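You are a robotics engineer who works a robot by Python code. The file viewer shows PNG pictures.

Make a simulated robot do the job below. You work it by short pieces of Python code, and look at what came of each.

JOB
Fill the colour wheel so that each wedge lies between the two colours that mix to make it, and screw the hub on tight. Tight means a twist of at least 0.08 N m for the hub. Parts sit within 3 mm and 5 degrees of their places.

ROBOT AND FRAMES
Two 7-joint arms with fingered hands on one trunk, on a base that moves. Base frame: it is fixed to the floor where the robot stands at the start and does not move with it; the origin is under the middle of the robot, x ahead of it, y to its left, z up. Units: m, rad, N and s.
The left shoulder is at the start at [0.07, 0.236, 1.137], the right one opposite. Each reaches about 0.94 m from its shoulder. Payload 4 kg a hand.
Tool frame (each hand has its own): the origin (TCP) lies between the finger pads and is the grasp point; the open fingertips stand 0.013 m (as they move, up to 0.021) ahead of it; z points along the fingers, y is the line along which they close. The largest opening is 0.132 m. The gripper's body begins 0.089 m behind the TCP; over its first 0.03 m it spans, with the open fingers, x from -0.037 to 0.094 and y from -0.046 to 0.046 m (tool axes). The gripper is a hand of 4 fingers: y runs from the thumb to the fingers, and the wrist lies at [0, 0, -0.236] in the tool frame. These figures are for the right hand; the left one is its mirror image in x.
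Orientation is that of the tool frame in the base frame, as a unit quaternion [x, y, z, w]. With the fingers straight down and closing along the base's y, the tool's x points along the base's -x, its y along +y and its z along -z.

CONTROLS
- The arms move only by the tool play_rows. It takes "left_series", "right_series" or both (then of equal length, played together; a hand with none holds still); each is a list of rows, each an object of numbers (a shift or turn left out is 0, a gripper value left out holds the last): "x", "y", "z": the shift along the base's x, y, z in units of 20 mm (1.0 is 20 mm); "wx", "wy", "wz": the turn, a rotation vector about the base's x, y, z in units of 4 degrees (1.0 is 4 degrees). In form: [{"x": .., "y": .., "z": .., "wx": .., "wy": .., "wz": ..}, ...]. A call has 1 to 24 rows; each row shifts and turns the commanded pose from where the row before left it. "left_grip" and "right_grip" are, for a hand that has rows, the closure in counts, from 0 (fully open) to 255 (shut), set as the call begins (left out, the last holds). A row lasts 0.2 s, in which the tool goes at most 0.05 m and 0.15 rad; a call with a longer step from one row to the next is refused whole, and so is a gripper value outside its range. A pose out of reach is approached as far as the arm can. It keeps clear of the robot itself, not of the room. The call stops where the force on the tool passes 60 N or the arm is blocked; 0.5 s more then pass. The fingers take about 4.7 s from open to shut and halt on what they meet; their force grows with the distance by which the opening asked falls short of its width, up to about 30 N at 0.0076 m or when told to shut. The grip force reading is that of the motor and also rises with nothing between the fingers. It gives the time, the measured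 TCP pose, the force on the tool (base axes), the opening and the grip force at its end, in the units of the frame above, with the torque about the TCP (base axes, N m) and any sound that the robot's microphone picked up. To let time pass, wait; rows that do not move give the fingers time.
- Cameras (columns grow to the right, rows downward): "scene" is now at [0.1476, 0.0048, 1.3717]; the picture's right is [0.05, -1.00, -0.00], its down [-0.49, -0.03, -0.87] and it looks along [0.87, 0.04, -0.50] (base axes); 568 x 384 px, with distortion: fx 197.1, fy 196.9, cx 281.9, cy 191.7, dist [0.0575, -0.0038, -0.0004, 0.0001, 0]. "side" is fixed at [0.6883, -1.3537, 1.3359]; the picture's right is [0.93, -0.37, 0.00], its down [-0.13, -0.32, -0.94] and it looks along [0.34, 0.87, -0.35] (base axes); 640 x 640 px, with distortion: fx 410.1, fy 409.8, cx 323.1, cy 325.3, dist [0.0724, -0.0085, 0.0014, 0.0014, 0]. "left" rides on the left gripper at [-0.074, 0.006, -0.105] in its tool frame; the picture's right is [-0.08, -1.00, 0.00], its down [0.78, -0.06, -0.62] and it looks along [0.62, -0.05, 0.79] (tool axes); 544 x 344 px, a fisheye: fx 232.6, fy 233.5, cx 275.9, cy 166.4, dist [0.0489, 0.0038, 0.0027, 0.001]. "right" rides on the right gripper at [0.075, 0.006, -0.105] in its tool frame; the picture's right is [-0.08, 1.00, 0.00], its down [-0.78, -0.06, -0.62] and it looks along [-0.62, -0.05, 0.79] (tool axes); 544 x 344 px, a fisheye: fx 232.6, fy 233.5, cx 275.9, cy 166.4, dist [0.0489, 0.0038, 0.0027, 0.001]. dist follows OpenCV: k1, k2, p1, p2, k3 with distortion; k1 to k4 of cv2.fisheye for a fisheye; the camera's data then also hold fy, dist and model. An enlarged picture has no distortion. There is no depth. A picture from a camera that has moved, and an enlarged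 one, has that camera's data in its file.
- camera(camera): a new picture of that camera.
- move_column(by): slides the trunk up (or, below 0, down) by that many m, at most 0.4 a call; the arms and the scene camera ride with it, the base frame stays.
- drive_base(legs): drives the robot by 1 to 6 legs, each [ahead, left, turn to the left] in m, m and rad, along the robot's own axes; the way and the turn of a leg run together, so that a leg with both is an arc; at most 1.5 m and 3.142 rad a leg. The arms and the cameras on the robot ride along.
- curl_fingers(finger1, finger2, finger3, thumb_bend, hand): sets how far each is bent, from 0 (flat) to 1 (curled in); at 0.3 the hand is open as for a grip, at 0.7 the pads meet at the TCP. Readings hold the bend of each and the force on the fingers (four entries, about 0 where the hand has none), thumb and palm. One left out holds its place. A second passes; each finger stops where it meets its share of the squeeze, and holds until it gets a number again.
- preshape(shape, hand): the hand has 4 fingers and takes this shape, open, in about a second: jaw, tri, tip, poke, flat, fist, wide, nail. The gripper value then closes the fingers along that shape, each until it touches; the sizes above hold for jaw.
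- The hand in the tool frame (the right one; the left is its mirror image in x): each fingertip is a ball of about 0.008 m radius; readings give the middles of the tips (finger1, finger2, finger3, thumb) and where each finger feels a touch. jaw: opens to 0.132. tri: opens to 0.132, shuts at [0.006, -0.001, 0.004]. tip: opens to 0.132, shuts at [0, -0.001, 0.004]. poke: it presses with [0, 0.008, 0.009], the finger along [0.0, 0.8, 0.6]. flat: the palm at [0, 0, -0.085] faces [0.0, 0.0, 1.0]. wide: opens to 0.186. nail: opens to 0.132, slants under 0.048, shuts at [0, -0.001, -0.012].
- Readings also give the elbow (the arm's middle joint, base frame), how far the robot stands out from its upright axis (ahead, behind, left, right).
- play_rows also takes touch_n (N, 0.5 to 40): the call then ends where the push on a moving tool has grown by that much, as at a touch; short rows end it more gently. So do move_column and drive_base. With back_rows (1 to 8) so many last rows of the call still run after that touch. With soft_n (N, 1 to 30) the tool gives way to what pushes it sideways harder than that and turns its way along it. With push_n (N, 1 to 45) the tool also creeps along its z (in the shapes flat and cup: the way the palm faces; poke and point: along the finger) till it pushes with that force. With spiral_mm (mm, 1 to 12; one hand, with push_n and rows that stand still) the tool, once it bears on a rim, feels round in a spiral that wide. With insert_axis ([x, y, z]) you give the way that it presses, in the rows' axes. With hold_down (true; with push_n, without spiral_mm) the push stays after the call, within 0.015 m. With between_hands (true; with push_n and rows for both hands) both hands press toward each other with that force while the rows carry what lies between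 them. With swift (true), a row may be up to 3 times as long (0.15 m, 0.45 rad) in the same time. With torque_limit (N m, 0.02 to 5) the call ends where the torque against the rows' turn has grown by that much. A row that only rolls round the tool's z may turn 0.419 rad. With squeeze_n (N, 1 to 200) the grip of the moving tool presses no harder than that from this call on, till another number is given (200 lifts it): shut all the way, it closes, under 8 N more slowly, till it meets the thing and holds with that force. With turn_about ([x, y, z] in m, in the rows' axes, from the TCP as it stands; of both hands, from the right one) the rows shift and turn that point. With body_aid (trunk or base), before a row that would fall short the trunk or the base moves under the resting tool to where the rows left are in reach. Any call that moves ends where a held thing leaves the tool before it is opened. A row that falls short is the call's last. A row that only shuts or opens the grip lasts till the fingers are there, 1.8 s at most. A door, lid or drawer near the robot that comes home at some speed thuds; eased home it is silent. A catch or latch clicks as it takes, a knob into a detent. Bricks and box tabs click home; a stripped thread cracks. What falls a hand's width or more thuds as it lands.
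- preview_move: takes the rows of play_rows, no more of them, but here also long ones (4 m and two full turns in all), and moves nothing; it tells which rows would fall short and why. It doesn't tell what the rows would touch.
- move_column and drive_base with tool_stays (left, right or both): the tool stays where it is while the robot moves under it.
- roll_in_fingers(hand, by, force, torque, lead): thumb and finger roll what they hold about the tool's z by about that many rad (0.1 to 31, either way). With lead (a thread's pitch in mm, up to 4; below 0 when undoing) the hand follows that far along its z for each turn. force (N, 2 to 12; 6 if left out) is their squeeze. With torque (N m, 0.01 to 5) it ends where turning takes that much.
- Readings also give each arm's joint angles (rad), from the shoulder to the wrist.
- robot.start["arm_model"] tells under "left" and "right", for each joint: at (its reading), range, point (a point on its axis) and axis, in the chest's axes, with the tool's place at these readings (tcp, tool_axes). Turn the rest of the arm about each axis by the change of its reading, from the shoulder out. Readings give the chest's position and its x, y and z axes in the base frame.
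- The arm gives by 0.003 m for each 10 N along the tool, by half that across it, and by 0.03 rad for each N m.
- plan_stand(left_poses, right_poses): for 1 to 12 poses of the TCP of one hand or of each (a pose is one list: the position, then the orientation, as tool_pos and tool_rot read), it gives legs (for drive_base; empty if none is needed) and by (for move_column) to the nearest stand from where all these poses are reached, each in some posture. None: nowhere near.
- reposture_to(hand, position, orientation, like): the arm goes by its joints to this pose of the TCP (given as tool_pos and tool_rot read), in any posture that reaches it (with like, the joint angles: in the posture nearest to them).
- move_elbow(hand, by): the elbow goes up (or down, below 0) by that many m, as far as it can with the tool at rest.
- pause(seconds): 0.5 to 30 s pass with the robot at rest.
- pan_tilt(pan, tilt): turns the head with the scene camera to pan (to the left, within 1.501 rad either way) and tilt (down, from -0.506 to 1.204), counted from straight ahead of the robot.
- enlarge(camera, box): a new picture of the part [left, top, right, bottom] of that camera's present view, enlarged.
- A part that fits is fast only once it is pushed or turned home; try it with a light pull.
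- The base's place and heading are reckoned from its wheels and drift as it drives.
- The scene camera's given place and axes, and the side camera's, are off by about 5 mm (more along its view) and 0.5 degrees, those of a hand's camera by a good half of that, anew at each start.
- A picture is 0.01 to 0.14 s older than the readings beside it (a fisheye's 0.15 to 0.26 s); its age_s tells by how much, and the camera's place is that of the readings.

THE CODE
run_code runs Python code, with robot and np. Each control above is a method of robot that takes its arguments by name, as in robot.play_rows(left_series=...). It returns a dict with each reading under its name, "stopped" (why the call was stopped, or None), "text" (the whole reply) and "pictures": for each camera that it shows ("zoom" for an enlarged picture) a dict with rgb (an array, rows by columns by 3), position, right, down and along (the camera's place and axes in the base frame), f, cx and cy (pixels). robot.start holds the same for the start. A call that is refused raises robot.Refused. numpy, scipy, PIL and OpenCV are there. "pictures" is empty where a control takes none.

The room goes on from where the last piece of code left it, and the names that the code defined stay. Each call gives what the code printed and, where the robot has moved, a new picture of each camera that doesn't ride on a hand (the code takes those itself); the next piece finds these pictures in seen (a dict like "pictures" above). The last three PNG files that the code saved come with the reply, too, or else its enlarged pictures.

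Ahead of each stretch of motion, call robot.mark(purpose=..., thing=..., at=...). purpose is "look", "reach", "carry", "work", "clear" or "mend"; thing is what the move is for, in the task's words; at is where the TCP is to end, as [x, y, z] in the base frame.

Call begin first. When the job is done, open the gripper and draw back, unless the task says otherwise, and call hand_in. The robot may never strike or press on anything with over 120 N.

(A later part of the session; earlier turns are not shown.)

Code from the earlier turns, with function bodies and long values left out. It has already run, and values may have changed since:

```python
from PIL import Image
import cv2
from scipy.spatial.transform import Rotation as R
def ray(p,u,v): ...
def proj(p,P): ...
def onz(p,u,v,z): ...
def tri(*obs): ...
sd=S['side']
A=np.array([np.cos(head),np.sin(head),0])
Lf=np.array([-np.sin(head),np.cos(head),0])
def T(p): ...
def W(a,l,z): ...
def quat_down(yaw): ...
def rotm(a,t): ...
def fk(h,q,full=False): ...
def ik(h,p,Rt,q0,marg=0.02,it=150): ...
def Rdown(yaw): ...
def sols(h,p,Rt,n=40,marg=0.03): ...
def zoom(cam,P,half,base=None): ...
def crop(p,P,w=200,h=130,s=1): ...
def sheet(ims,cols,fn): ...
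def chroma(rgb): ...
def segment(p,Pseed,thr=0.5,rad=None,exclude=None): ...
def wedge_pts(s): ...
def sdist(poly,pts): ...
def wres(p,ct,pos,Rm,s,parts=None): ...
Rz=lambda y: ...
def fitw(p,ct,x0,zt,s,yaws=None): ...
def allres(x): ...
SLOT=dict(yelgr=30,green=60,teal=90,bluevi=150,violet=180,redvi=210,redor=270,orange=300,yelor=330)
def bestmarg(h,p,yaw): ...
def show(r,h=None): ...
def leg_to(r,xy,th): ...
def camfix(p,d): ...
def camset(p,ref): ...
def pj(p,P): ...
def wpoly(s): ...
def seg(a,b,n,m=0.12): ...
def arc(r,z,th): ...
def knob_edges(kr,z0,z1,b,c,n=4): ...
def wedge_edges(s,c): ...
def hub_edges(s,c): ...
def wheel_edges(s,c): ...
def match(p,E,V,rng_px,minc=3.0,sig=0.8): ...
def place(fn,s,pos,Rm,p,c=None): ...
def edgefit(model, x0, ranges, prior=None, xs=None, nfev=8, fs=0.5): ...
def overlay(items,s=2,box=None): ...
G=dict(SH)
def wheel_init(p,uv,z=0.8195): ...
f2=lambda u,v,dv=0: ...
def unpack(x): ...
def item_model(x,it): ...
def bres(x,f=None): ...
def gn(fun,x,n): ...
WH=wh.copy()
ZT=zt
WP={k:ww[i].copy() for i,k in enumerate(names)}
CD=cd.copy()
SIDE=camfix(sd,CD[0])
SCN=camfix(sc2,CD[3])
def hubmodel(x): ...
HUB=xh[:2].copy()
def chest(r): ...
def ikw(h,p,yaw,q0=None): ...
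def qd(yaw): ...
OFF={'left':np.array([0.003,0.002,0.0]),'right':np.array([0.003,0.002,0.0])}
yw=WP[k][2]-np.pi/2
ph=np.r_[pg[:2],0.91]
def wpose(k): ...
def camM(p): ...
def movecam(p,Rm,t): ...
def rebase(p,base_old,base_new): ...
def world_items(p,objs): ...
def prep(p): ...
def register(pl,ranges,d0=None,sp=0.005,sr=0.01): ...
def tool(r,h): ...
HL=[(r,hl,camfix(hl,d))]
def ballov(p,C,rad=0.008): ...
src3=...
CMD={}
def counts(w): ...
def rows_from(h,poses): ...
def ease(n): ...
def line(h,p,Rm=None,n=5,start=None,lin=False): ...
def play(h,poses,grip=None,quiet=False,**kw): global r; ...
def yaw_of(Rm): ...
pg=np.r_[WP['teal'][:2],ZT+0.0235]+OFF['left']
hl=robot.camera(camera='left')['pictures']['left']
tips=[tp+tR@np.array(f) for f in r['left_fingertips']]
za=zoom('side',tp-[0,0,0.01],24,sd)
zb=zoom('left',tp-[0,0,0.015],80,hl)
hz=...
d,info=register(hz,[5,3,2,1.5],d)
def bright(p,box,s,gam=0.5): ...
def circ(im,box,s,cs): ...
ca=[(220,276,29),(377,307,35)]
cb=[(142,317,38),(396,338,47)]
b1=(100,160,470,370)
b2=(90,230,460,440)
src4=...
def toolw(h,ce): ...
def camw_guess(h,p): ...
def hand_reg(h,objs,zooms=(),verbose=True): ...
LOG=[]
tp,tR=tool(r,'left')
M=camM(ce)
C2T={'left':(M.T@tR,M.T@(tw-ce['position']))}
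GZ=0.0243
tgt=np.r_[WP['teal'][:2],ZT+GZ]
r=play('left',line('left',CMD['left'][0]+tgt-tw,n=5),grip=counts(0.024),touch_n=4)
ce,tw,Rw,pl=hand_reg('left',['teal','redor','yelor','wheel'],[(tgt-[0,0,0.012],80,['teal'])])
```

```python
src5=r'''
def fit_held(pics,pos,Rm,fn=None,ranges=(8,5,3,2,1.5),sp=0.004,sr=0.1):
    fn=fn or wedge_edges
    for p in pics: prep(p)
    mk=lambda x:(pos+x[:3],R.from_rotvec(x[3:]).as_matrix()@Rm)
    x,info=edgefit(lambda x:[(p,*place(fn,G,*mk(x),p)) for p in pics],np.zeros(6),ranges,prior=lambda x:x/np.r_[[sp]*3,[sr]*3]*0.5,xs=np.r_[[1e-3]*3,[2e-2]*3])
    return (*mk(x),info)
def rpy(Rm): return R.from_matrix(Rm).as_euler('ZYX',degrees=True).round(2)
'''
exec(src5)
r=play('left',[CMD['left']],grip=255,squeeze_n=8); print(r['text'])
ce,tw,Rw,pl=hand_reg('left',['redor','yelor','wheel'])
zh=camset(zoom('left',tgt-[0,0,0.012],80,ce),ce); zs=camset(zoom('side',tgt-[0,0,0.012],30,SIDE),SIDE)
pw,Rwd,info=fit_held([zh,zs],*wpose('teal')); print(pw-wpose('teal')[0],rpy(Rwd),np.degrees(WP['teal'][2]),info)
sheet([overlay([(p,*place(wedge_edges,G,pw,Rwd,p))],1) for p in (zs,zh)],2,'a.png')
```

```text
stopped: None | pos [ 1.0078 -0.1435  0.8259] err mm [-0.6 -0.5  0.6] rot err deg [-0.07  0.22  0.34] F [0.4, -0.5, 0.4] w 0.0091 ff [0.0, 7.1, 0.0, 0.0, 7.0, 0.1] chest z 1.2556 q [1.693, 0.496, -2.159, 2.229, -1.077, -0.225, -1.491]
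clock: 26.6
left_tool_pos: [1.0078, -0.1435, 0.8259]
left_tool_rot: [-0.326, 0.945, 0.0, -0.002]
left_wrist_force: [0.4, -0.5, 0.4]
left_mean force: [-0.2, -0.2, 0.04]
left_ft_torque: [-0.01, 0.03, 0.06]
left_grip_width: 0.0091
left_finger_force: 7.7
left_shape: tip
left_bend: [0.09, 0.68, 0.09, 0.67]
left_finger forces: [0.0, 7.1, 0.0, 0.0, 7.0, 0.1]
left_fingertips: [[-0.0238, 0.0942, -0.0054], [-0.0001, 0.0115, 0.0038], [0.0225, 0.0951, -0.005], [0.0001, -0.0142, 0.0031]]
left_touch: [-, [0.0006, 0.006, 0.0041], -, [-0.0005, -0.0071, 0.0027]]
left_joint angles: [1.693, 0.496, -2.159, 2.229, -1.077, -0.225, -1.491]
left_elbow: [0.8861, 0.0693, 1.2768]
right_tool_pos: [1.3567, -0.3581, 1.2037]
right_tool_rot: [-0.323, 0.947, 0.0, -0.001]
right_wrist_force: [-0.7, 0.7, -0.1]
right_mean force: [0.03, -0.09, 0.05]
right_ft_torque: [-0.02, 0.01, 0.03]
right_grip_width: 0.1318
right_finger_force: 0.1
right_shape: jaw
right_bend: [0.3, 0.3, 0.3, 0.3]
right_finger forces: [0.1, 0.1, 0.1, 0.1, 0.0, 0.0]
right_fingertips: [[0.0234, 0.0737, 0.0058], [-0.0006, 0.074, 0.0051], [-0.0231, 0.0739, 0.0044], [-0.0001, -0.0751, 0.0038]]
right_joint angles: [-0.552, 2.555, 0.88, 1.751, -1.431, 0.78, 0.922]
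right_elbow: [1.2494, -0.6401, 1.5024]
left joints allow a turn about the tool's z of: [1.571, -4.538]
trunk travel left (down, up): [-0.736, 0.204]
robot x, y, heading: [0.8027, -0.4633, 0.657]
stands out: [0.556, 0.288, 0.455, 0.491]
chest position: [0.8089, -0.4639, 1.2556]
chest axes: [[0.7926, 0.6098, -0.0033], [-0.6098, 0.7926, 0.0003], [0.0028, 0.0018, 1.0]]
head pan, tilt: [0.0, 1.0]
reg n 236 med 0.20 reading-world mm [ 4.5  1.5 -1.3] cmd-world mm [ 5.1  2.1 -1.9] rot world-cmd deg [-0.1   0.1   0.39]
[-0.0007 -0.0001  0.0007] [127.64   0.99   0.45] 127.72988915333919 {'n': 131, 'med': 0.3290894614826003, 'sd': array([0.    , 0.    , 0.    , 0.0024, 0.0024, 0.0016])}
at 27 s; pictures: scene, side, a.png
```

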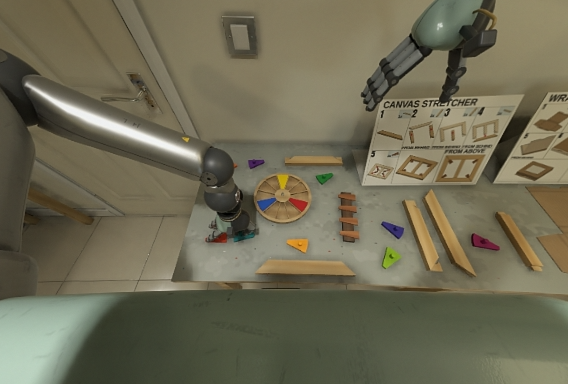

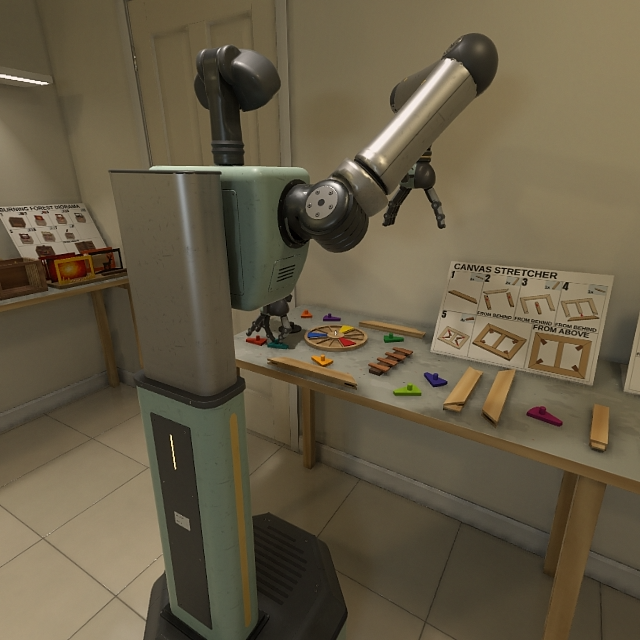

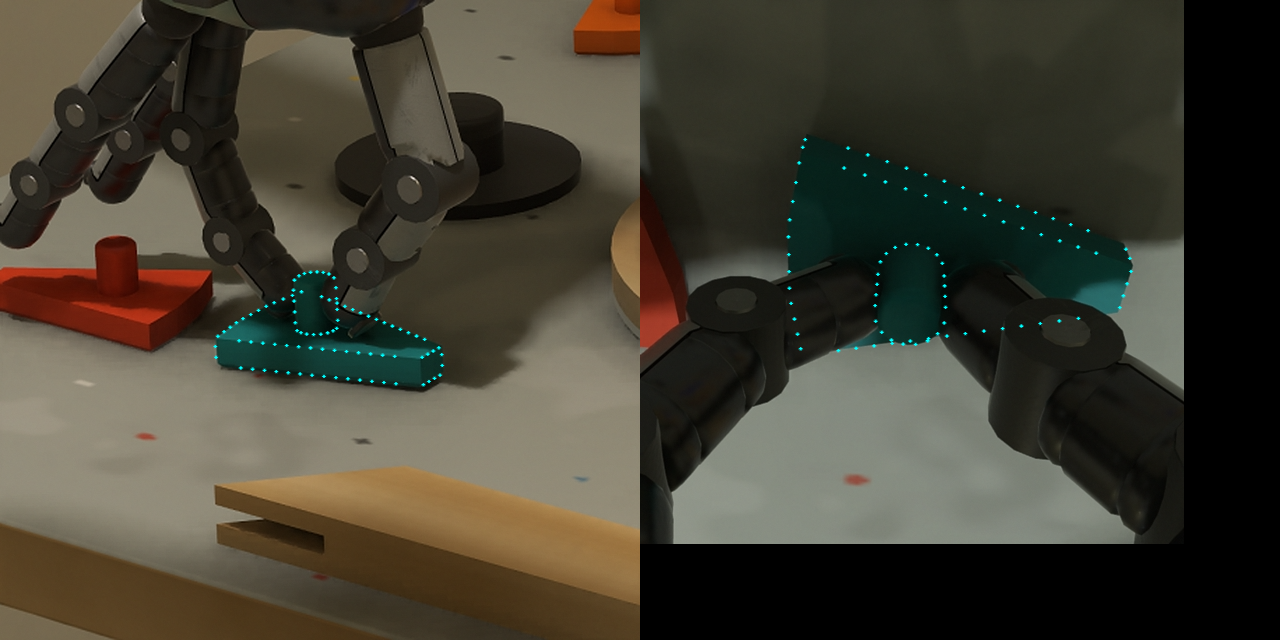

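```python
src6=r'''
def slot_pose(k,up=0.0):
    a=WH[3]+np.radians(SLOT[k]); return np.r_[WH[:2]+(G['rk']+0.0001)*np.array([np.cos(a),np.sin(a)]),WH[2]-G['t']+up],Rz(a)
def arc_path(h,p1,R1,zc,n=None,dyaw=None,start=None,speed=0.024):
    p0,R0=start or CMD[h]; ss=lambda t:np.clip(t,0,1)**2*(3-2*np.clip(t,0,1))
    t=np.linspace(0,1,400); s=ss((t-0.14)/0.76)
    z=p0[2]+(zc-p0[2])*ss(t/0.34)+(p1[2]-zc)*ss((t-0.68)/0.32)
    P=np.c_[p0[:2]+(p1[:2]-p0[:2])*s[:,None],z]
    if dyaw is None: dyaw=(yaw_of(R1)-yaw_of(R0)+np.pi)%(2*np.pi)-np.pi
    rest=R.from_matrix(R0.T@Rz(-dyaw)@R1).as_rotvec()
    dl=np.sqrt((np.diff(P,axis=0)**2).sum(1)+(np.diff(s)*dyaw*0.25)**2); L=np.r_[0,np.cumsum(dl)]
    n=n or int(np.clip(np.ceil(L[-1]/speed),8,24)); out=[]
    for e in ease(n):
        si=np.interp(e*L[-1],L,s); out.append((np.array([np.interp(e*L[-1],L,P[:,j]) for j in range(3)]),Rz(dyaw*si)@R0@R.from_rotvec(rest*si).as_matrix()))
    return out
def cmd_for(h,tw,pw,Rwd,pt,Rt,tilt=True):
    D=Rt@Rwd.T
    if not tilt: D=Rz(R.from_matrix(D).as_rotvec()[2])
    return CMD[h][0]+(pt+D@(tw-pw))-tw, D@CMD[h][1]
def preview(h,poses):
    o=robot.preview_move(**{h+'_series':rows_from(h,poses)}); print('preview:',o['text']); return o
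def scene_reg(objs):
    p=robot.camera(camera='scene')['pictures']['scene']; g=camfix(p,CD[3]); pl=[]
    for k in objs:
        P=WH[:3] if k=='wheel' else np.r_[HUB,ZT] if k=='hub' else wpose(k)[0]
        pl.append((camset(zoom('scene',P,44 if k=='wheel' else 36,g),g),[k]))
    d,info=register(pl,[5,3,2,1.5],sp=0.001,sr=0.002); return camfix(g,d),d,info
def look_held(h,k,objs,use_side=True,use_scene=False,fn='a.png'):
    global ce,tw,Rw,pw,Rwd,INH
    sp,sR=slot_pose(k)
    ce,tw,Rw,pl=hand_reg(h,objs,[(sp+[0,0,0.01],130,['wheel'])])
    pw,Rwd=tw+Rw@INH[0],Rw@INH[1]; c=pw+Rwd@[-0.008,0,0.008]
    pics=[camset(zoom(h,c,80,ce),ce)]
    zs=camset(zoom('side',c,22,SIDE),SIDE); zc=camset(zoom('scene',c,24,SCN),SCN)
    if use_side: pics.append(zs)
    if use_scene: pics.append(zc)
    p1,R1,i1=fit_held(pics[:1],pw,Rwd); print(' hand only: in slot mm',(sR.T@(p1-sp)*1000).round(2),'ypr',rpy(sR.T@R1),i1['n'],round(i1['med'],2))
    pw,Rwd,info=fit_held(pics,p1,R1,ranges=(5,3,2,1.5)); print(' all views: in slot mm',(sR.T@(pw-sp)*1000).round(2),'ypr',rpy(sR.T@Rwd),info['n'],round(info['med'],2))
    INH=(Rw.T@(pw-tw),Rw.T@Rwd)
    o=Image.new('RGB',(1184,927))
    for p,xy in [(zs,(0,0)),(pics[0],(640,0)),(zc,(616,544))]:
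        o.paste(overlay([(p,*place(wedge_edges,G,pw,Rwd,p))]+world_items(p,['wheel']),1),xy)
    o.save(fn)
'''
exec(src6)
INH=(Rw.T@(pw-tw),Rw.T@Rwd)
k='teal';h='left'
pc,Rc=cmd_for(h,tw,pw,Rwd,*slot_pose(k,0.013))
path=arc_path(h,pc,Rc,0.875); preview(h,path)
robot.mark(purpose='carry',thing='blue-green wedge',at=(pc-[0,0,0.013]).round(4).tolist())
r=play(h,path)
look_held(h,k,['wheel','redor','yelor','hub'])
```

```text
preview: every row is in reach
left fingertips at the last pose, as now bent (base frame): [[1.13, -0.013, 0.853], [1.161, -0.092, 0.841], [1.093, -0.04, 0.852], [1.177, -0.113, 0.843]]
stopped: None | pos [ 1.1685 -0.1029  0.8457] err mm [ 0.3 -0.6 -0.1] rot err deg [-0.38 -0.13  0.15] F [-0.1, -0.4, 0.1] w 0.0082 ff [0.1, 7.0, 0.0, 0.0, 7.1, 0.1] chest z 1.2577 q [1.714, 0.262, -2.089, 1.674, -1.089, 0.077, -1.754]
reg n 645 med 0.27 reading-world mm [ 4.9  1.1 -4. ] cmd-world mm [ 4.6  1.7 -3.9] rot world-cmd deg [-0.44  0.08  0.23]
 hand only: in slot mm [ 0.23 -0.62 14.9 ] ypr [-0.46  0.84  0.56] 67 0.19
 all views: in slot mm [ 0.17 -0.62 14.72] ypr [-0.41  1.16  0.15] 92 0.31
at 29 s; pictures: scene, side, a.png
```

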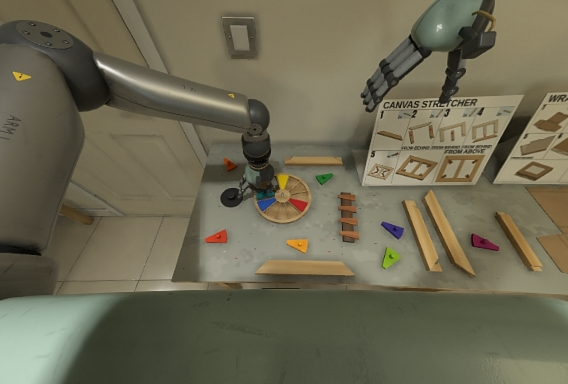

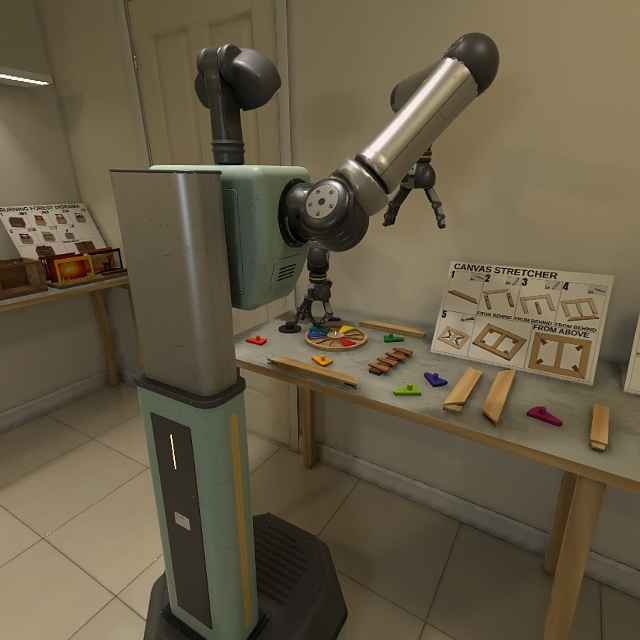

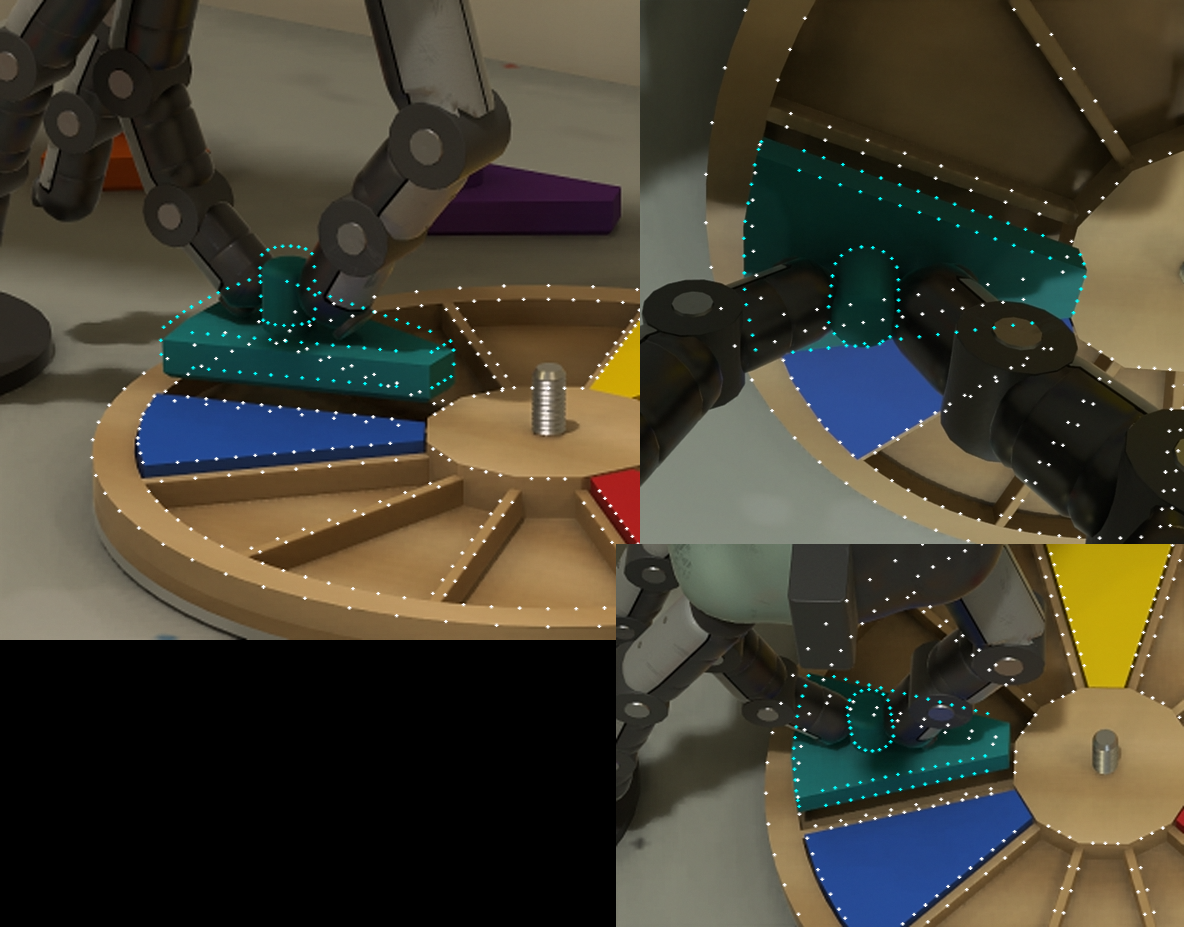

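```python
sp,sR=slot_pose('teal'); c=pw+Rwd@[-0.008,0,0.008]
zh=camset(zoom('left',c,80,ce),ce); zs=camset(zoom('side',c,22,SIDE),SIDE); zc=camset(zoom('scene',c,24,SCN),SCN)
for nm,p in [('side',zs),('scene',zc),('hand',zh)]:
    dd,info=register([(p,['wheel'])],[4,3,2],sp=0.001,sr=0.002); print(nm,dd,info['n'],info['med'],pj(camfix(p,dd),c)-pj(p,c))
for pics in ([zs,zc],[zs,zh],[zs,zc,zh],[zh]):
    p1,R1,i1=fit_held(pics,pw-[0,0,0.002],Rwd,ranges=(8,5,3,2,1.5)); print((sR.T@(p1-sp)*1000).round(2),'ypr',rpy(sR.T@R1),i1['n'],round(i1['med'],2))
p1,R1,i1=fit_held([zs,zc],pw-[0,0,0.002],Rwd)
def gam(p,g=0.6):
    q=dict(p); q['rgb']=(255*(p['rgb']/255.)**g).astype(np.uint8); return q
overlay([(gam(zh),*place(wedge_edges,G,p1,R1,zh))]+world_items(zh,['wheel']),2).save('a.png')
overlay([(gam(zs),*place(wedge_edges,G,p1,R1,zs))]+world_items(zs,['wheel']),2,(150,400,1280,1280)).save('b.png')
print(r['left_touch'],r['left_fingertips'])
```

```text
side [-0.0018 -0.0002  0.0008 -0.0004 -0.0001 -0.0011] 202 0.3220429381189922 [[0.5055 0.0243]]
scene [ 0.0004 -0.0005  0.      0.001   0.0001 -0.0009] 136 0.19567134604881137 [[-1.5117  1.6618]]
hand [ 0.      0.0001 -0.0002  0.0009  0.0014  0.0014] 94 0.16343513519270236 [[0.5804 0.6888]]
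[ 0.87 -1.73 11.6 ] ypr [-0.34  0.89 -0.57] 144 0.45
[-0.78  0.57 12.66] ypr [-0.46  0.85 -0.1 ] 125 0.3
[ 0.71 -0.07 13.63] ypr [-0.97 -0.51  0.63] 151 0.4
[ 0.23 -0.62 14.98] ypr [-0.51  0.69  0.68] 67 0.15
[None, [-0.0001, 0.006, 0.0047], None, [0.0001, -0.0073, 0.0048]] [[-0.0228, 0.0782, 0.0032], [-0.0001, 0.0115, 0.0038], [0.0229, 0.0768, 0.004], [0.0001, -0.0142, 0.0031]]
at 29 s; pictures: a.png, b.png
```

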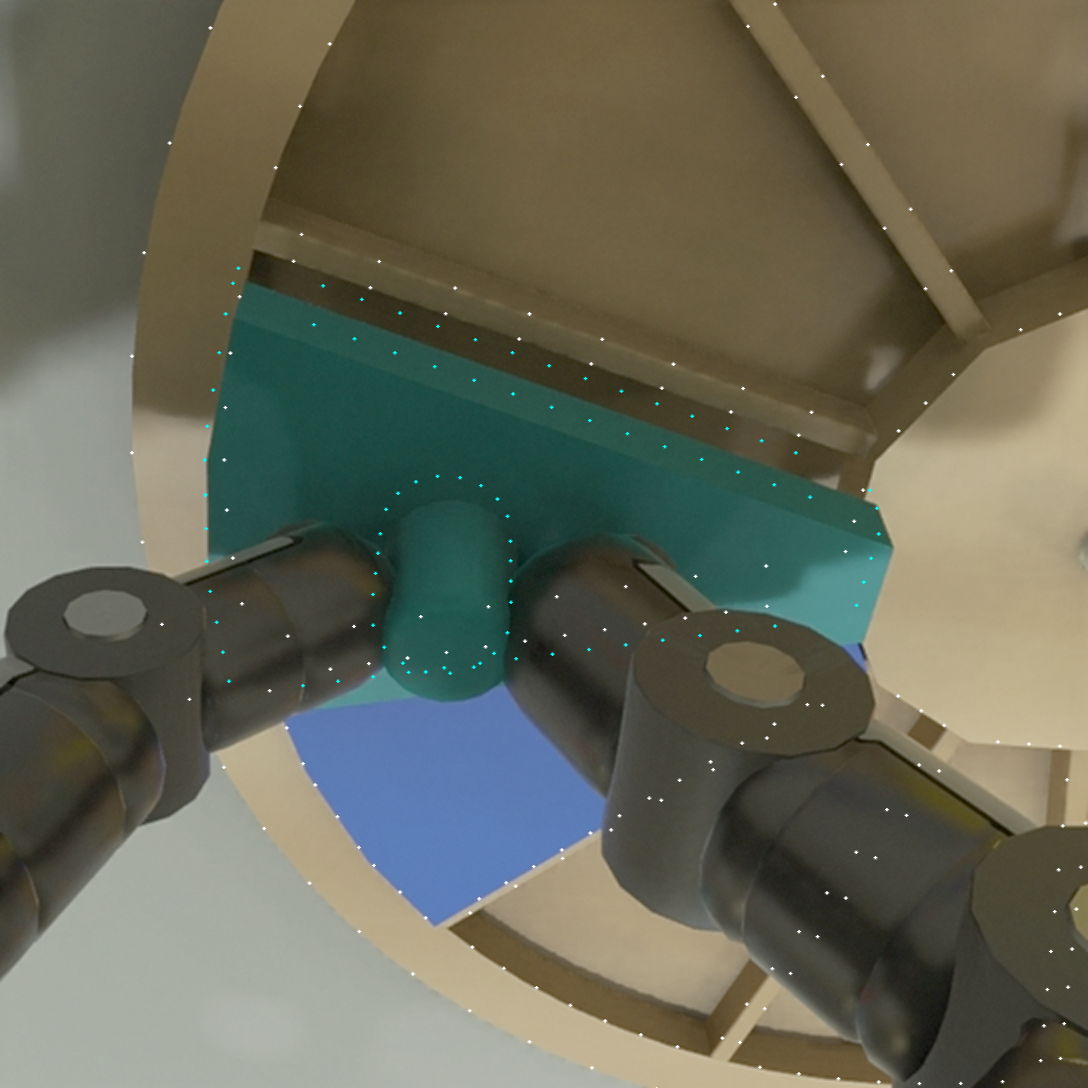

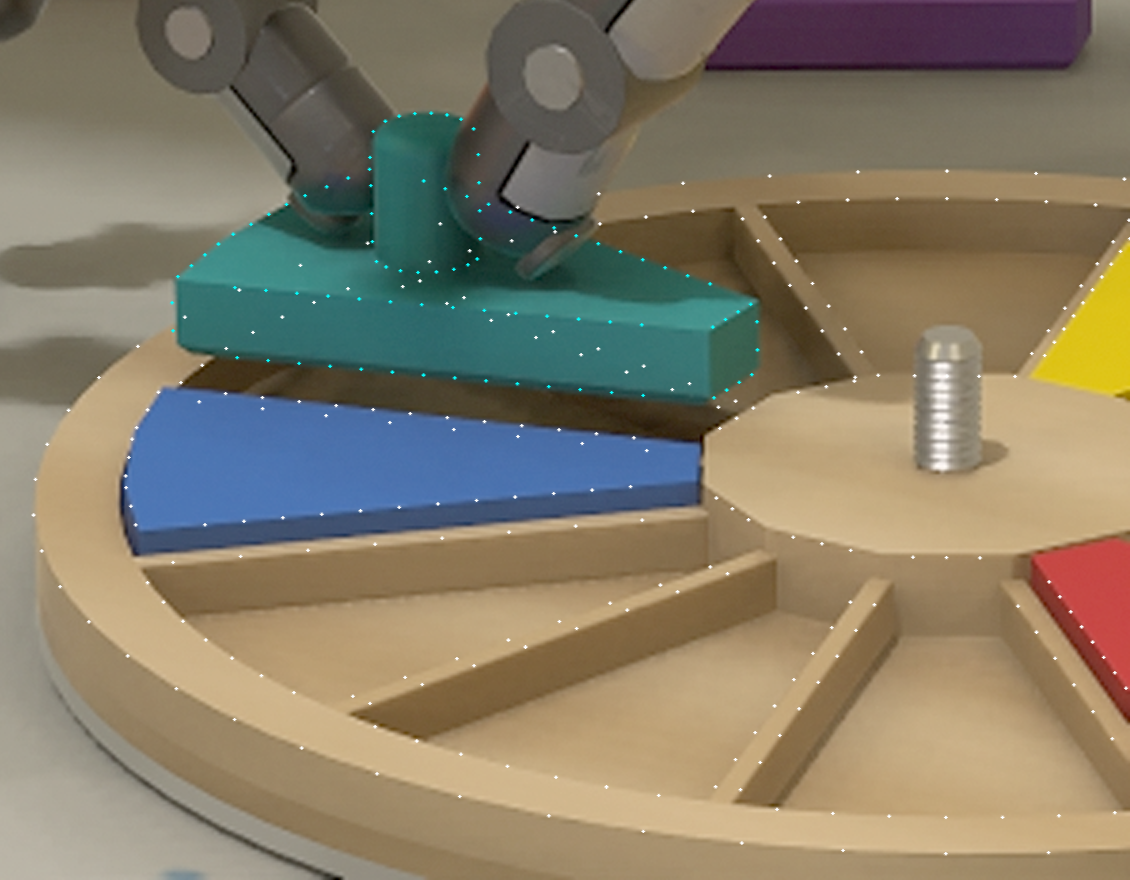

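```python
raw=camset(robot.camera(camera='left')['pictures']['left'],ce)
zw_=camset(zoom('left',WH[:3],130,ce),ce); zhub=camset(zoom('left',np.r_[HUB,ZT],90,ce),ce); zr=camset(zoom('left',wpose('redor')[0],50,ce),ce); zy=camset(zoom('left',wpose('yelor')[0],50,ce),ce)
for nm,pl in [('raw',[(raw,['wheel','hub','redor','yelor'])]),('zoom wheel',[(zw_,['wheel'])]),('zoom all',[(zw_,['wheel']),(zh,['wheel']),(zhub,['hub','wheel']),(zr,['redor']),(zy,['yelor'])])]:
    for z0 in (0,-0.002):
        dd,info=register(pl,[6,4,3,2,1.5],np.r_[0,0,z0,0,0,0]); t2,_=toolw('left',camfix(ce,dd)); print(nm,(dd*1000).round(1),info['n'],round(info['med'],3),'tool shift',(sR.T@(t2-tw)*1000).round(2))
SC2,dd,info=scene_reg(['wheel','yelor','green','redor','bluevi']); print(SC2['position']-SCN['position'],info)
zc=camset(zc,SC2)
p1,R1,i1=fit_held([zs,zc],pw-[0,0,0.002],Rwd); print((sR.T@(p1-sp)*1000).round(2),'ypr',rpy(sR.T@R1),i1['n'],round(i1['med'],2))
overlay([(gam(zc),*place(wedge_edges,G,p1,R1,zc))]+world_items(zc,['wheel']),2).save('a.png')
overlay(world_items(gam(zw_),['wheel']),2).save('b.png')
overlay(world_items(gam(raw),['wheel','hub','redor','yelor']),2).save('c.png')
```

```text
raw [ 0.6 -0.2 -0.  -0.6  3.1  0.3] 461 0.225 tool shift [-0.34 -0.03  0.18]
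raw [ 0.6 -0.2 -0.  -0.6  3.1  0.3] 461 0.225 tool shift [-0.34 -0.03  0.18]
zoom wheel [ 0.3 -0.2 -0.1  1.2  1.5 -0.7] 316 0.15 tool shift [-0.05 -0.05 -0.04]
zoom wheel [ 0.3 -0.2 -0.1  1.2  1.5 -0.7] 316 0.15 tool shift [-0.05 -0.05 -0.04]
zoom all [ 0.1 -0.2 -0.   1.8  0.3 -0.6] 509 0.227 tool shift [-0.01  0.   -0.08]
zoom all [ 0.1 -0.2 -0.   1.8  0.3 -0.6] 511 0.226 tool shift [-0.01 -0.   -0.08]
[ 0.0014 -0.0002  0.0007] {'n': 702, 'med': 0.19481347745118474, 'sd': array([0.0002, 0.0002, 0.0001, 0.0003, 0.0003, 0.0001])}
[ 0.75 -2.2  11.61] ypr [-0.53  0.67 -0.68] 145 0.28
at 29 s; pictures: a.png, b.png, c.png
```

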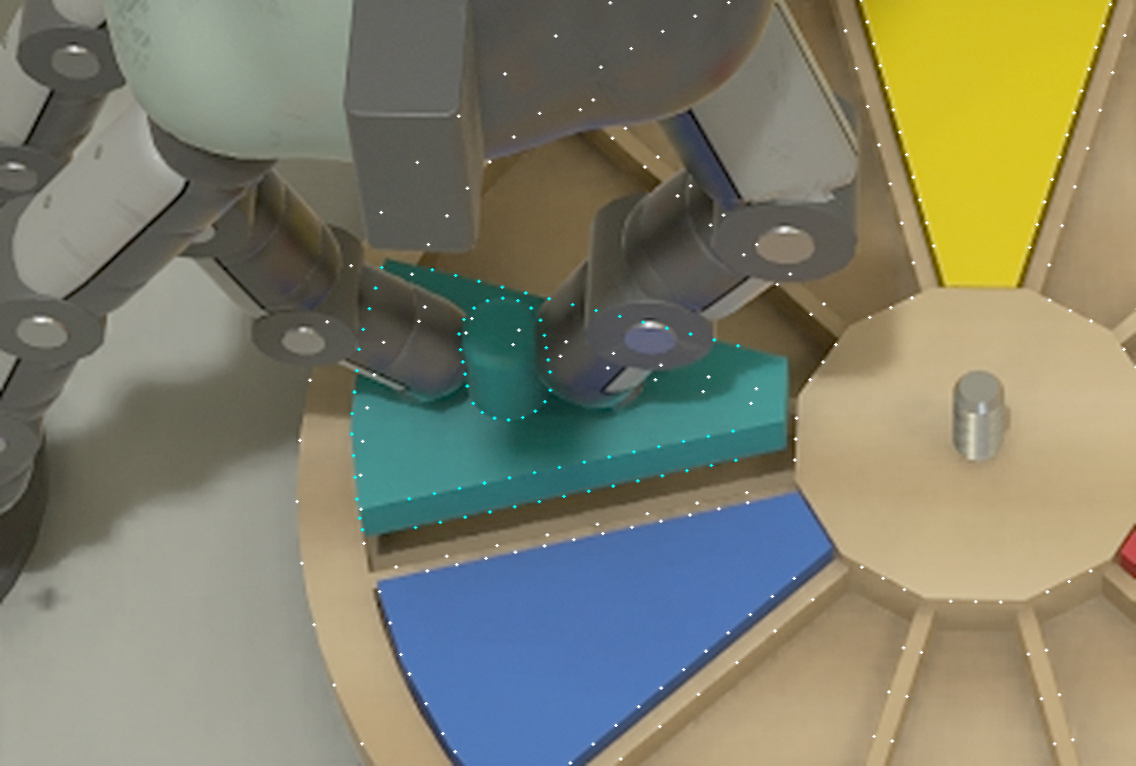

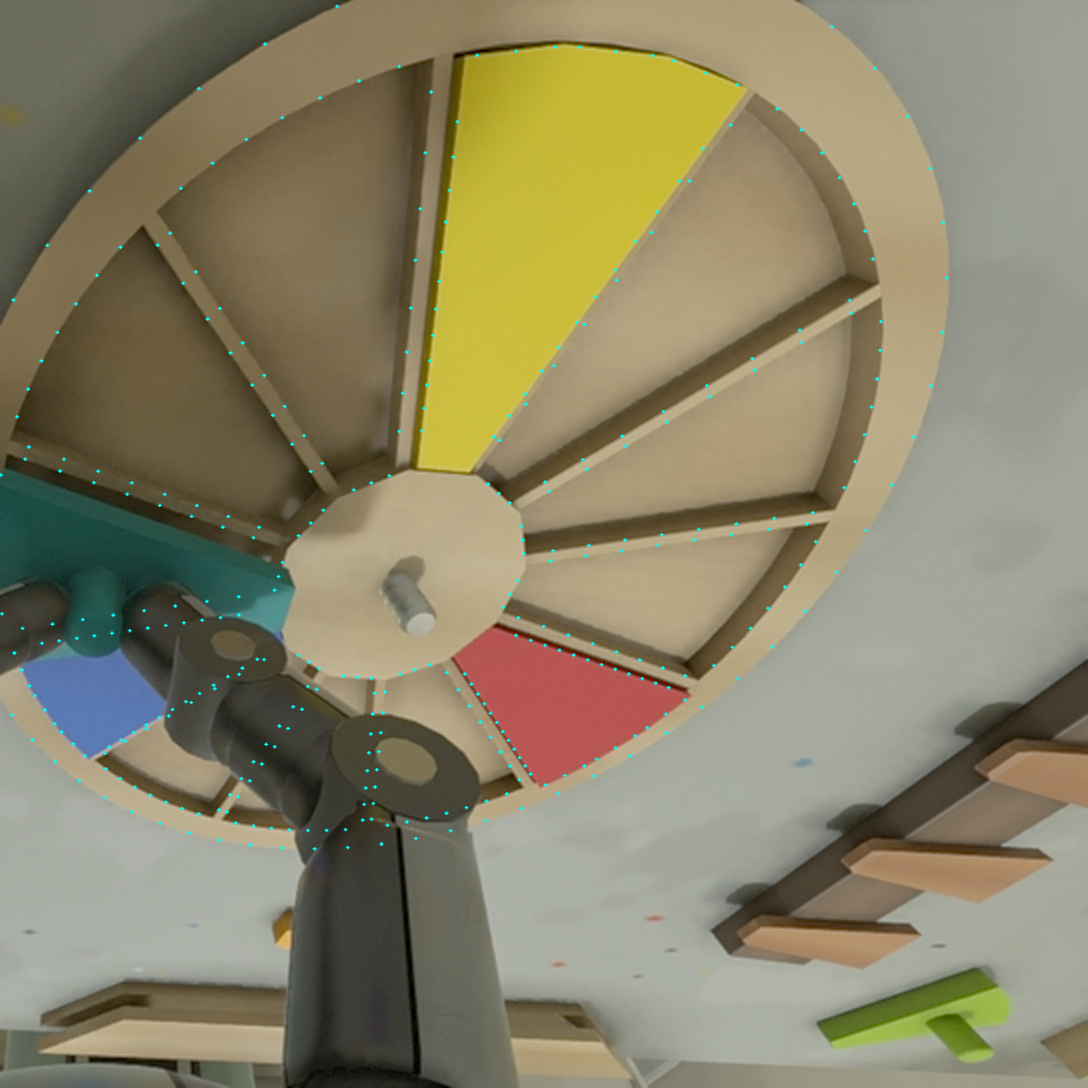

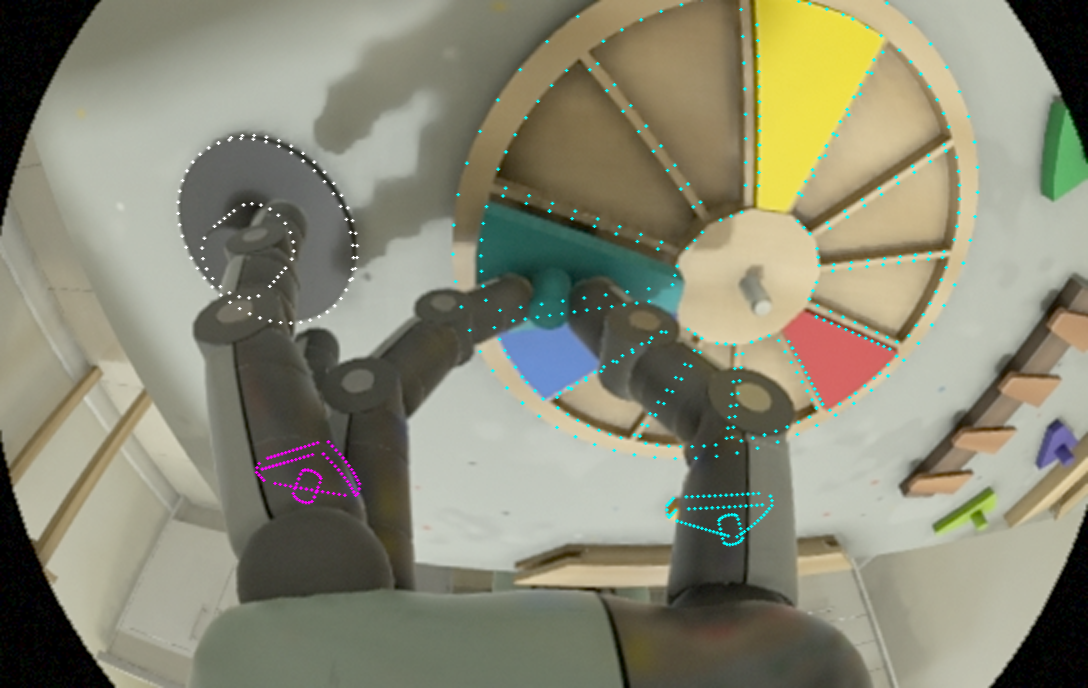

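```python
r=robot.pause(seconds=0.5); print(r['left_tool_pos'],r['left_fingertips'],r['left_bend'],r['left_grip_width'])
SCN,dd,info=scene_reg(['wheel','yelor','green','redor']); print(SCN['position']-SC2['position'])
look_held('left','teal',['wheel','hub'],use_scene=True)
```

```text
[1.1681, -0.1027, 0.8458] [[-0.0228, 0.0782, 0.0032], [-0.0001, 0.0115, 0.0038], [0.0229, 0.0768, 0.004], [0.0001, -0.0142, 0.0031]] [0.26, 0.68, 0.27, 0.67] 0.0082
[-0.0001  0.     -0.    ]
reg n 586 med 0.26 reading-world mm [ 4.   0.5 -0.7] cmd-world mm [ 4.1  0.9 -0.7] rot world-cmd deg [-0.38 -0.16  0.23]
 hand only: in slot mm [ 0.46 -1.62 11.88] ypr [-0.51  0.72  0.63] 70 0.17
 all views: in slot mm [ 0.44 -1.88 11.76] ypr [-0.63  0.89 -0.48] 209 0.45
at 30 s; pictures: scene, side, a.png
```

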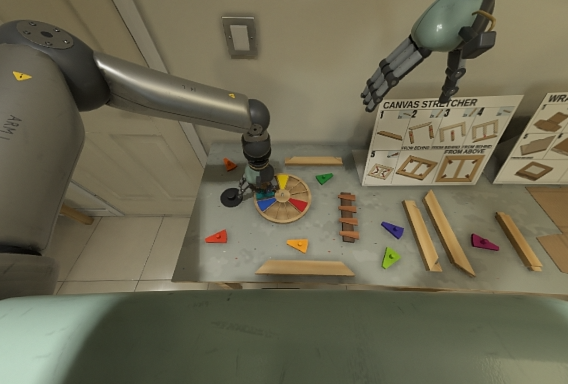

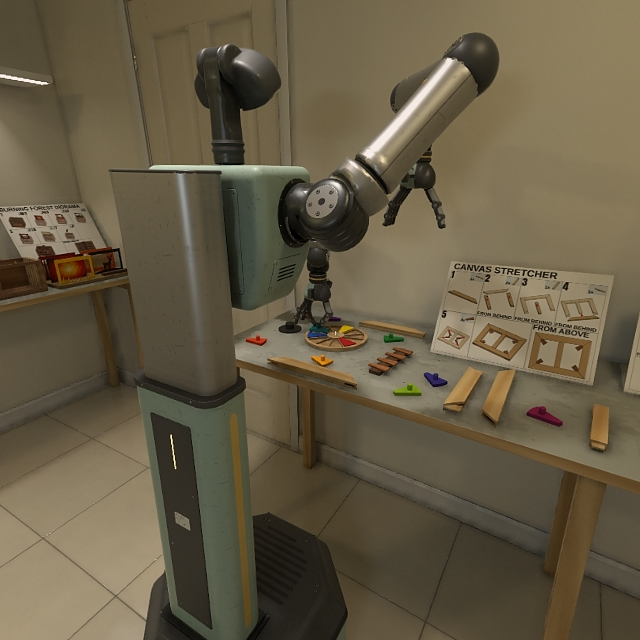

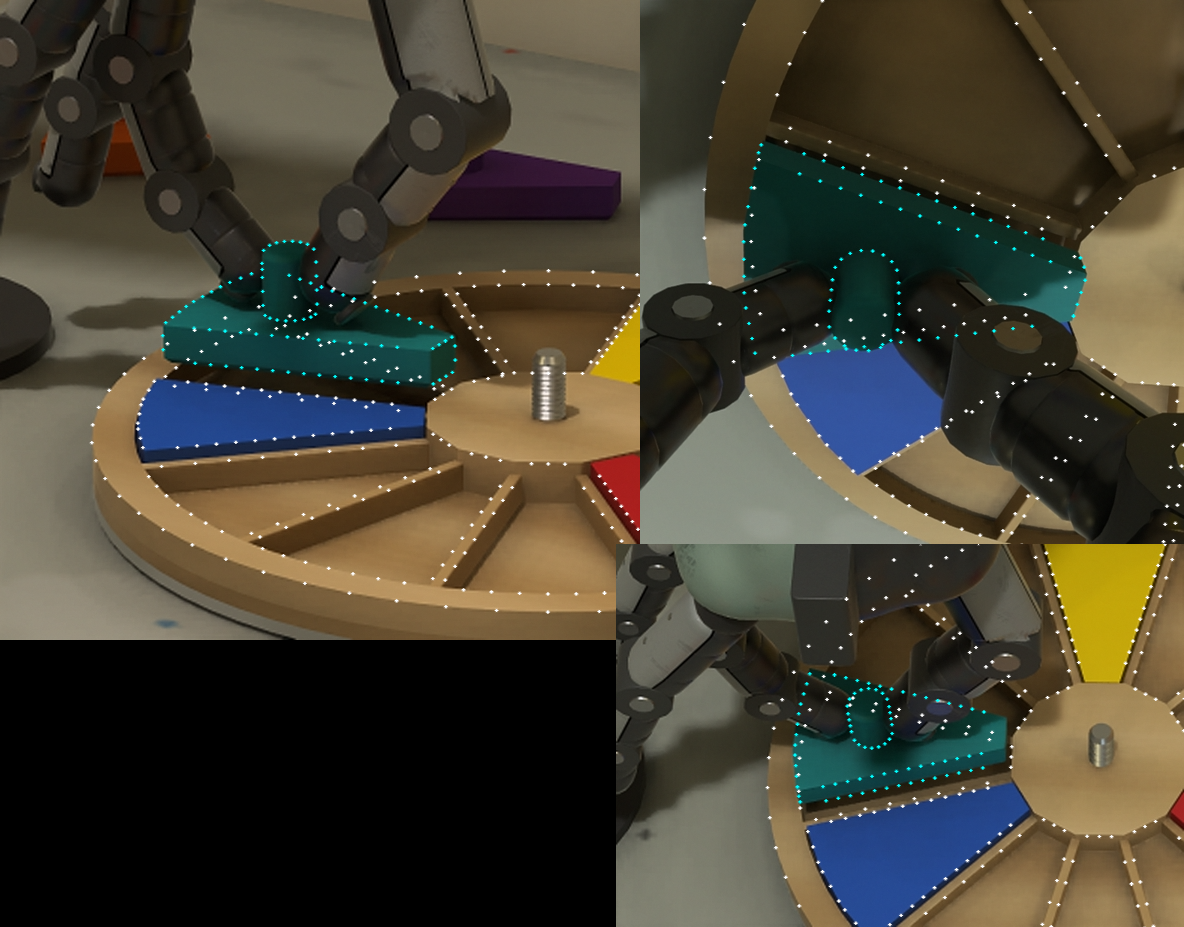

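```python
def insert(h,k,end=0.0003):
    p1,R1=cmd_for(h,tw,pw,Rwd,*slot_pose(k,0.0098))
    path=line(h,p1,R1,2,lin=True); path+=line(h,p1-[0,0,0.0098-end],R1,7,start=path[-1],lin=True); path+=[path[-1]]*2
    play(h,path,touch_n=2.5); print('mean F',r.get(h+'_mean force'))
insert('left','teal')
look_held('left','teal',['wheel','hub'],use_scene=False)
```

```text
stopped: None | pos [ 1.1678 -0.1033  0.8344] err mm [0.5 0.6 0.1] rot err deg [-0.15 -0.1  -0.11] F [0.0, 0.1, -0.8] w 0.0082 ff [0.0, 7.1, 0.0, 0.0, 7.1, 0.0] chest z 1.2576 q [1.693, 0.237, -2.098, 1.646, -1.094, 0.075, -1.747]
mean F [0.03, 0.24, -0.31]
reg n 568 med 0.23 reading-world mm [ 4.6  1.8 -0.8] cmd-world mm [ 4.2  1.2 -0.9] rot world-cmd deg [-0.31  0.05  0.1 ]
 hand only: in slot mm [ 0.21 -0.1   1.88] ypr [-0.7  -1.8   1.38] 50 0.28
 all views: in slot mm [0.4  0.19 1.42] ypr [-0.9  -2.25  1.61] 88 0.41
at 32 s; pictures: scene, side, a.png
```

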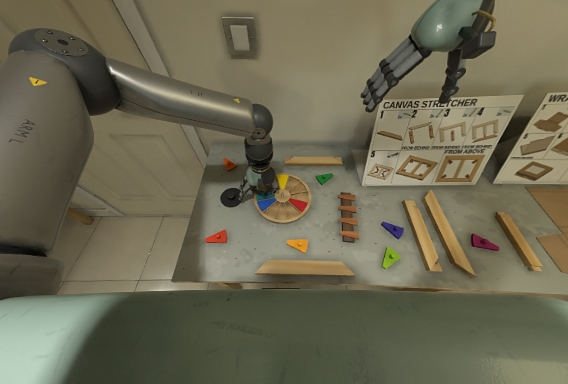

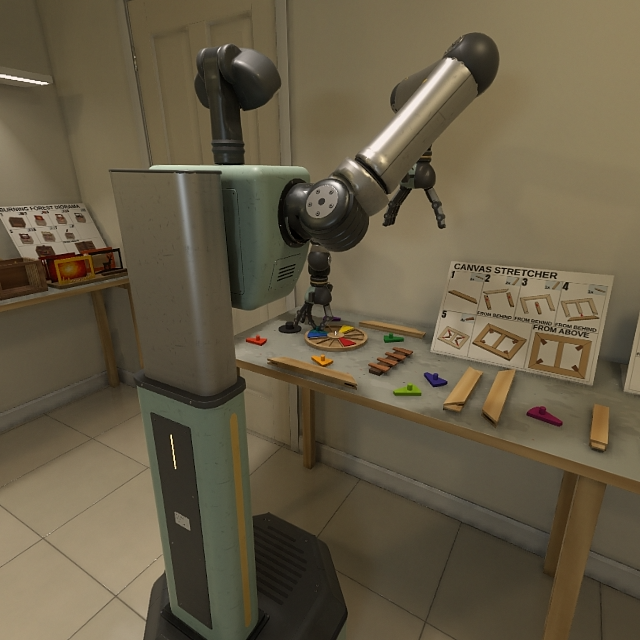

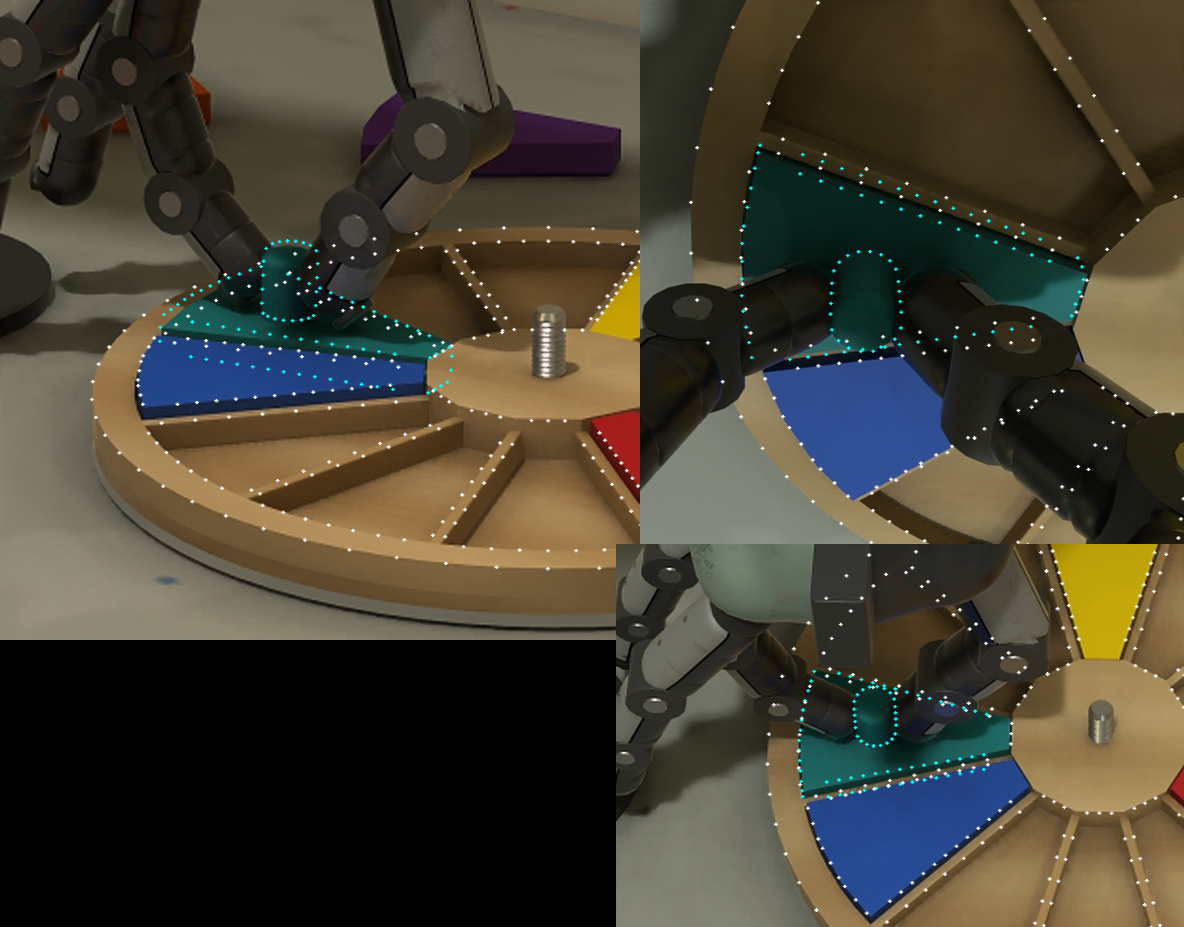

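```python
src7=r'''
NAME=dict(teal='blue-green wedge',redor='red-orange wedge',orange='orange wedge',violet='violet wedge',yelor='yellow-orange wedge',green='green wedge',yelgr='yellow-green wedge',bluevi='blue-violet wedge',redvi='red-violet wedge')
SEATED=[]
def seated_edges(s,c):
    E,V=wedge_edges(s,c); return E,V&(E[:,2]>s['t']-1e-5)
def world_items(p,objs):
    o=[]
    for k in objs:
        if k=='wheel':
            E,V=place(wheel_edges,G,WH[:3],Rz(WH[3]),p)
            # hide low edges that a seated or fixed wedge covers
            D=p['position']-E[:,:3]; X=(E[:,:3]+D*((WH[2]-E[:,2])/D[:,2])[:,None]-WH[:3])@Rz(WH[3]); low=E[:,2]<WH[2]-0.001
            for a in [0,120,240]+[SLOT[j] for j in SEATED]:
                V=V&~(low&(sdist(wpoly(G),(X@Rz(np.radians(a)))[:,:2])<0.0005))
            o.append((p,E,V))
        elif k=='hub': o.append((p,*place(hub_edges,G,np.r_[HUB,ZT],np.eye(3),p)))
        else: o.append((p,*place(seated_edges if k in SEATED else wedge_edges,G,*wpose(k),p)))
    return o
def release(h,k,w=0.030):
    robot.mark(purpose='clear',thing=NAME[k],at=(CMD[h][0]+[0,0,0.035]).round(4).tolist())
    play(h,[CMD[h]],grip=counts(w)); sp,sR=slot_pose(k); WP[k]=np.r_[sp[:2],WH[3]+np.radians(SLOT[k]),sp[2]]; SEATED.append(k)
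def reach(h,k,yaw,zc=0.875,dyaw=None,up=0.005,go=True,**kw):
    pg=np.r_[WP[k][:2],ZT+GZ]+OFF[h]; path=arc_path(h,pg+[0,0,up],Rdown(yaw),zc,dyaw=dyaw,**kw); path=path if len(path)<23 else arc_path(h,pg+[0,0,up],Rdown(yaw),zc,dyaw=dyaw,n=22)
    path+=[path[-1]]*2; o=preview(h,path)
    if not go: return
    assert 'every row is in reach' in o['text']
    robot.mark(purpose='reach',thing=NAME[k],at=pg.round(4).tolist()); play(h,path)
def look_pick(h,k,objs,fn='a.png'):
    global ce,tw,Rw,tgt
    tgt=np.r_[WP[k][:2],ZT+GZ]
    ce,tw,Rw,pl=hand_reg(h,[k]+objs,[(tgt-[0,0,0.012],85,[k])]); print('pinch-knob in tool mm',(Rw.T@(tw-tgt)*1000).round(2))
    sheet([overlay(world_items(gam(pl[1][0]),pl[1][1]),1),overlay(world_items(*pl[0]),1)],2,fn)
def check_seated(k,cams=('side','scene'),fn='b.png'):
    sp,sR=slot_pose(k); c=sp+sR@[-0.008,0,0.01]; pics=[]
    if 'side' in cams: pics.append(camset(zoom('side',c,22,SIDE),SIDE))
    if 'scene' in cams: pics.append(camset(zoom('scene',c,24,SCN),SCN))
    p1,R1,i1=fit_held(pics,sp,sR,fn=seated_edges,ranges=(5,3,2,1.5)); print(k,'in slot mm',(sR.T@(p1-sp)*1000).round(2),'ypr',rpy(sR.T@R1),i1['n'],round(i1['med'],2))
    if fn: sheet([Image.fromarray(gam(p,0.75)['rgb']) for p in pics],2,fn)
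'''
exec(src7)
OFF['left']=np.array([0.0048,0.0016,-0.0012]); GZ=0.0245
release('left','teal'); print(r['left_bend'])
reach('left','redor',WP['redor'][2]+np.pi/2)
look_pick('left','redor',['wheel','yelor'])
SCN,dd,info=scene_reg(['wheel','yelor','green']); check_seated('teal')
```

```text
stopped: None | pos [ 1.1676 -0.1029  0.8347] err mm [0.3 1.  0.4] rot err deg [-0.08  0.04  0.04] F [0.5, 0.8, 0.6] w 0.029 ff [0.1, 0.0, 0.0, 0.0, 0.1, 0.0] chest z 1.2576 q [1.693, 0.237, -2.1, 1.646, -1.094, 0.075, -1.747]
[0.0, 0.61, 0.02, 0.61]
preview: every row is in reach
left fingertips at the last pose, as now bent (base frame): [[0.893, -0.007, 0.844], [0.941, -0.075, 0.827], [0.865, -0.043, 0.844], [0.978, -0.105, 0.828]]
stopped: None | pos [ 0.9573 -0.0896  0.8313] err mm [-1.2  0.  -0.5] rot err deg [-0.05 -0.15 -0.1 ] F [-0.5, -0.5, -0.4] w 0.0291 ff [0.0, 0.1, 0.1, 0.0, 0.0, 0.1] chest z 1.2577 q [1.698, 0.766, -2.18, 2.304, -1.108, -0.271, -1.463]
reg n 311 med 0.28 reading-world mm [ 3.8  0.4 -2.3] cmd-world mm [ 4.9  0.4 -1.8] rot world-cmd deg [-0.11 -0.19 -0.11]
pinch-knob in tool mm [-0.87  0.86 -5.59]
teal in slot mm [ 0.48  0.25 -0.02] ypr [-0.2   0.1   0.02] 127 0.15
at 38 s; pictures: scene, side, a.png, b.png
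```

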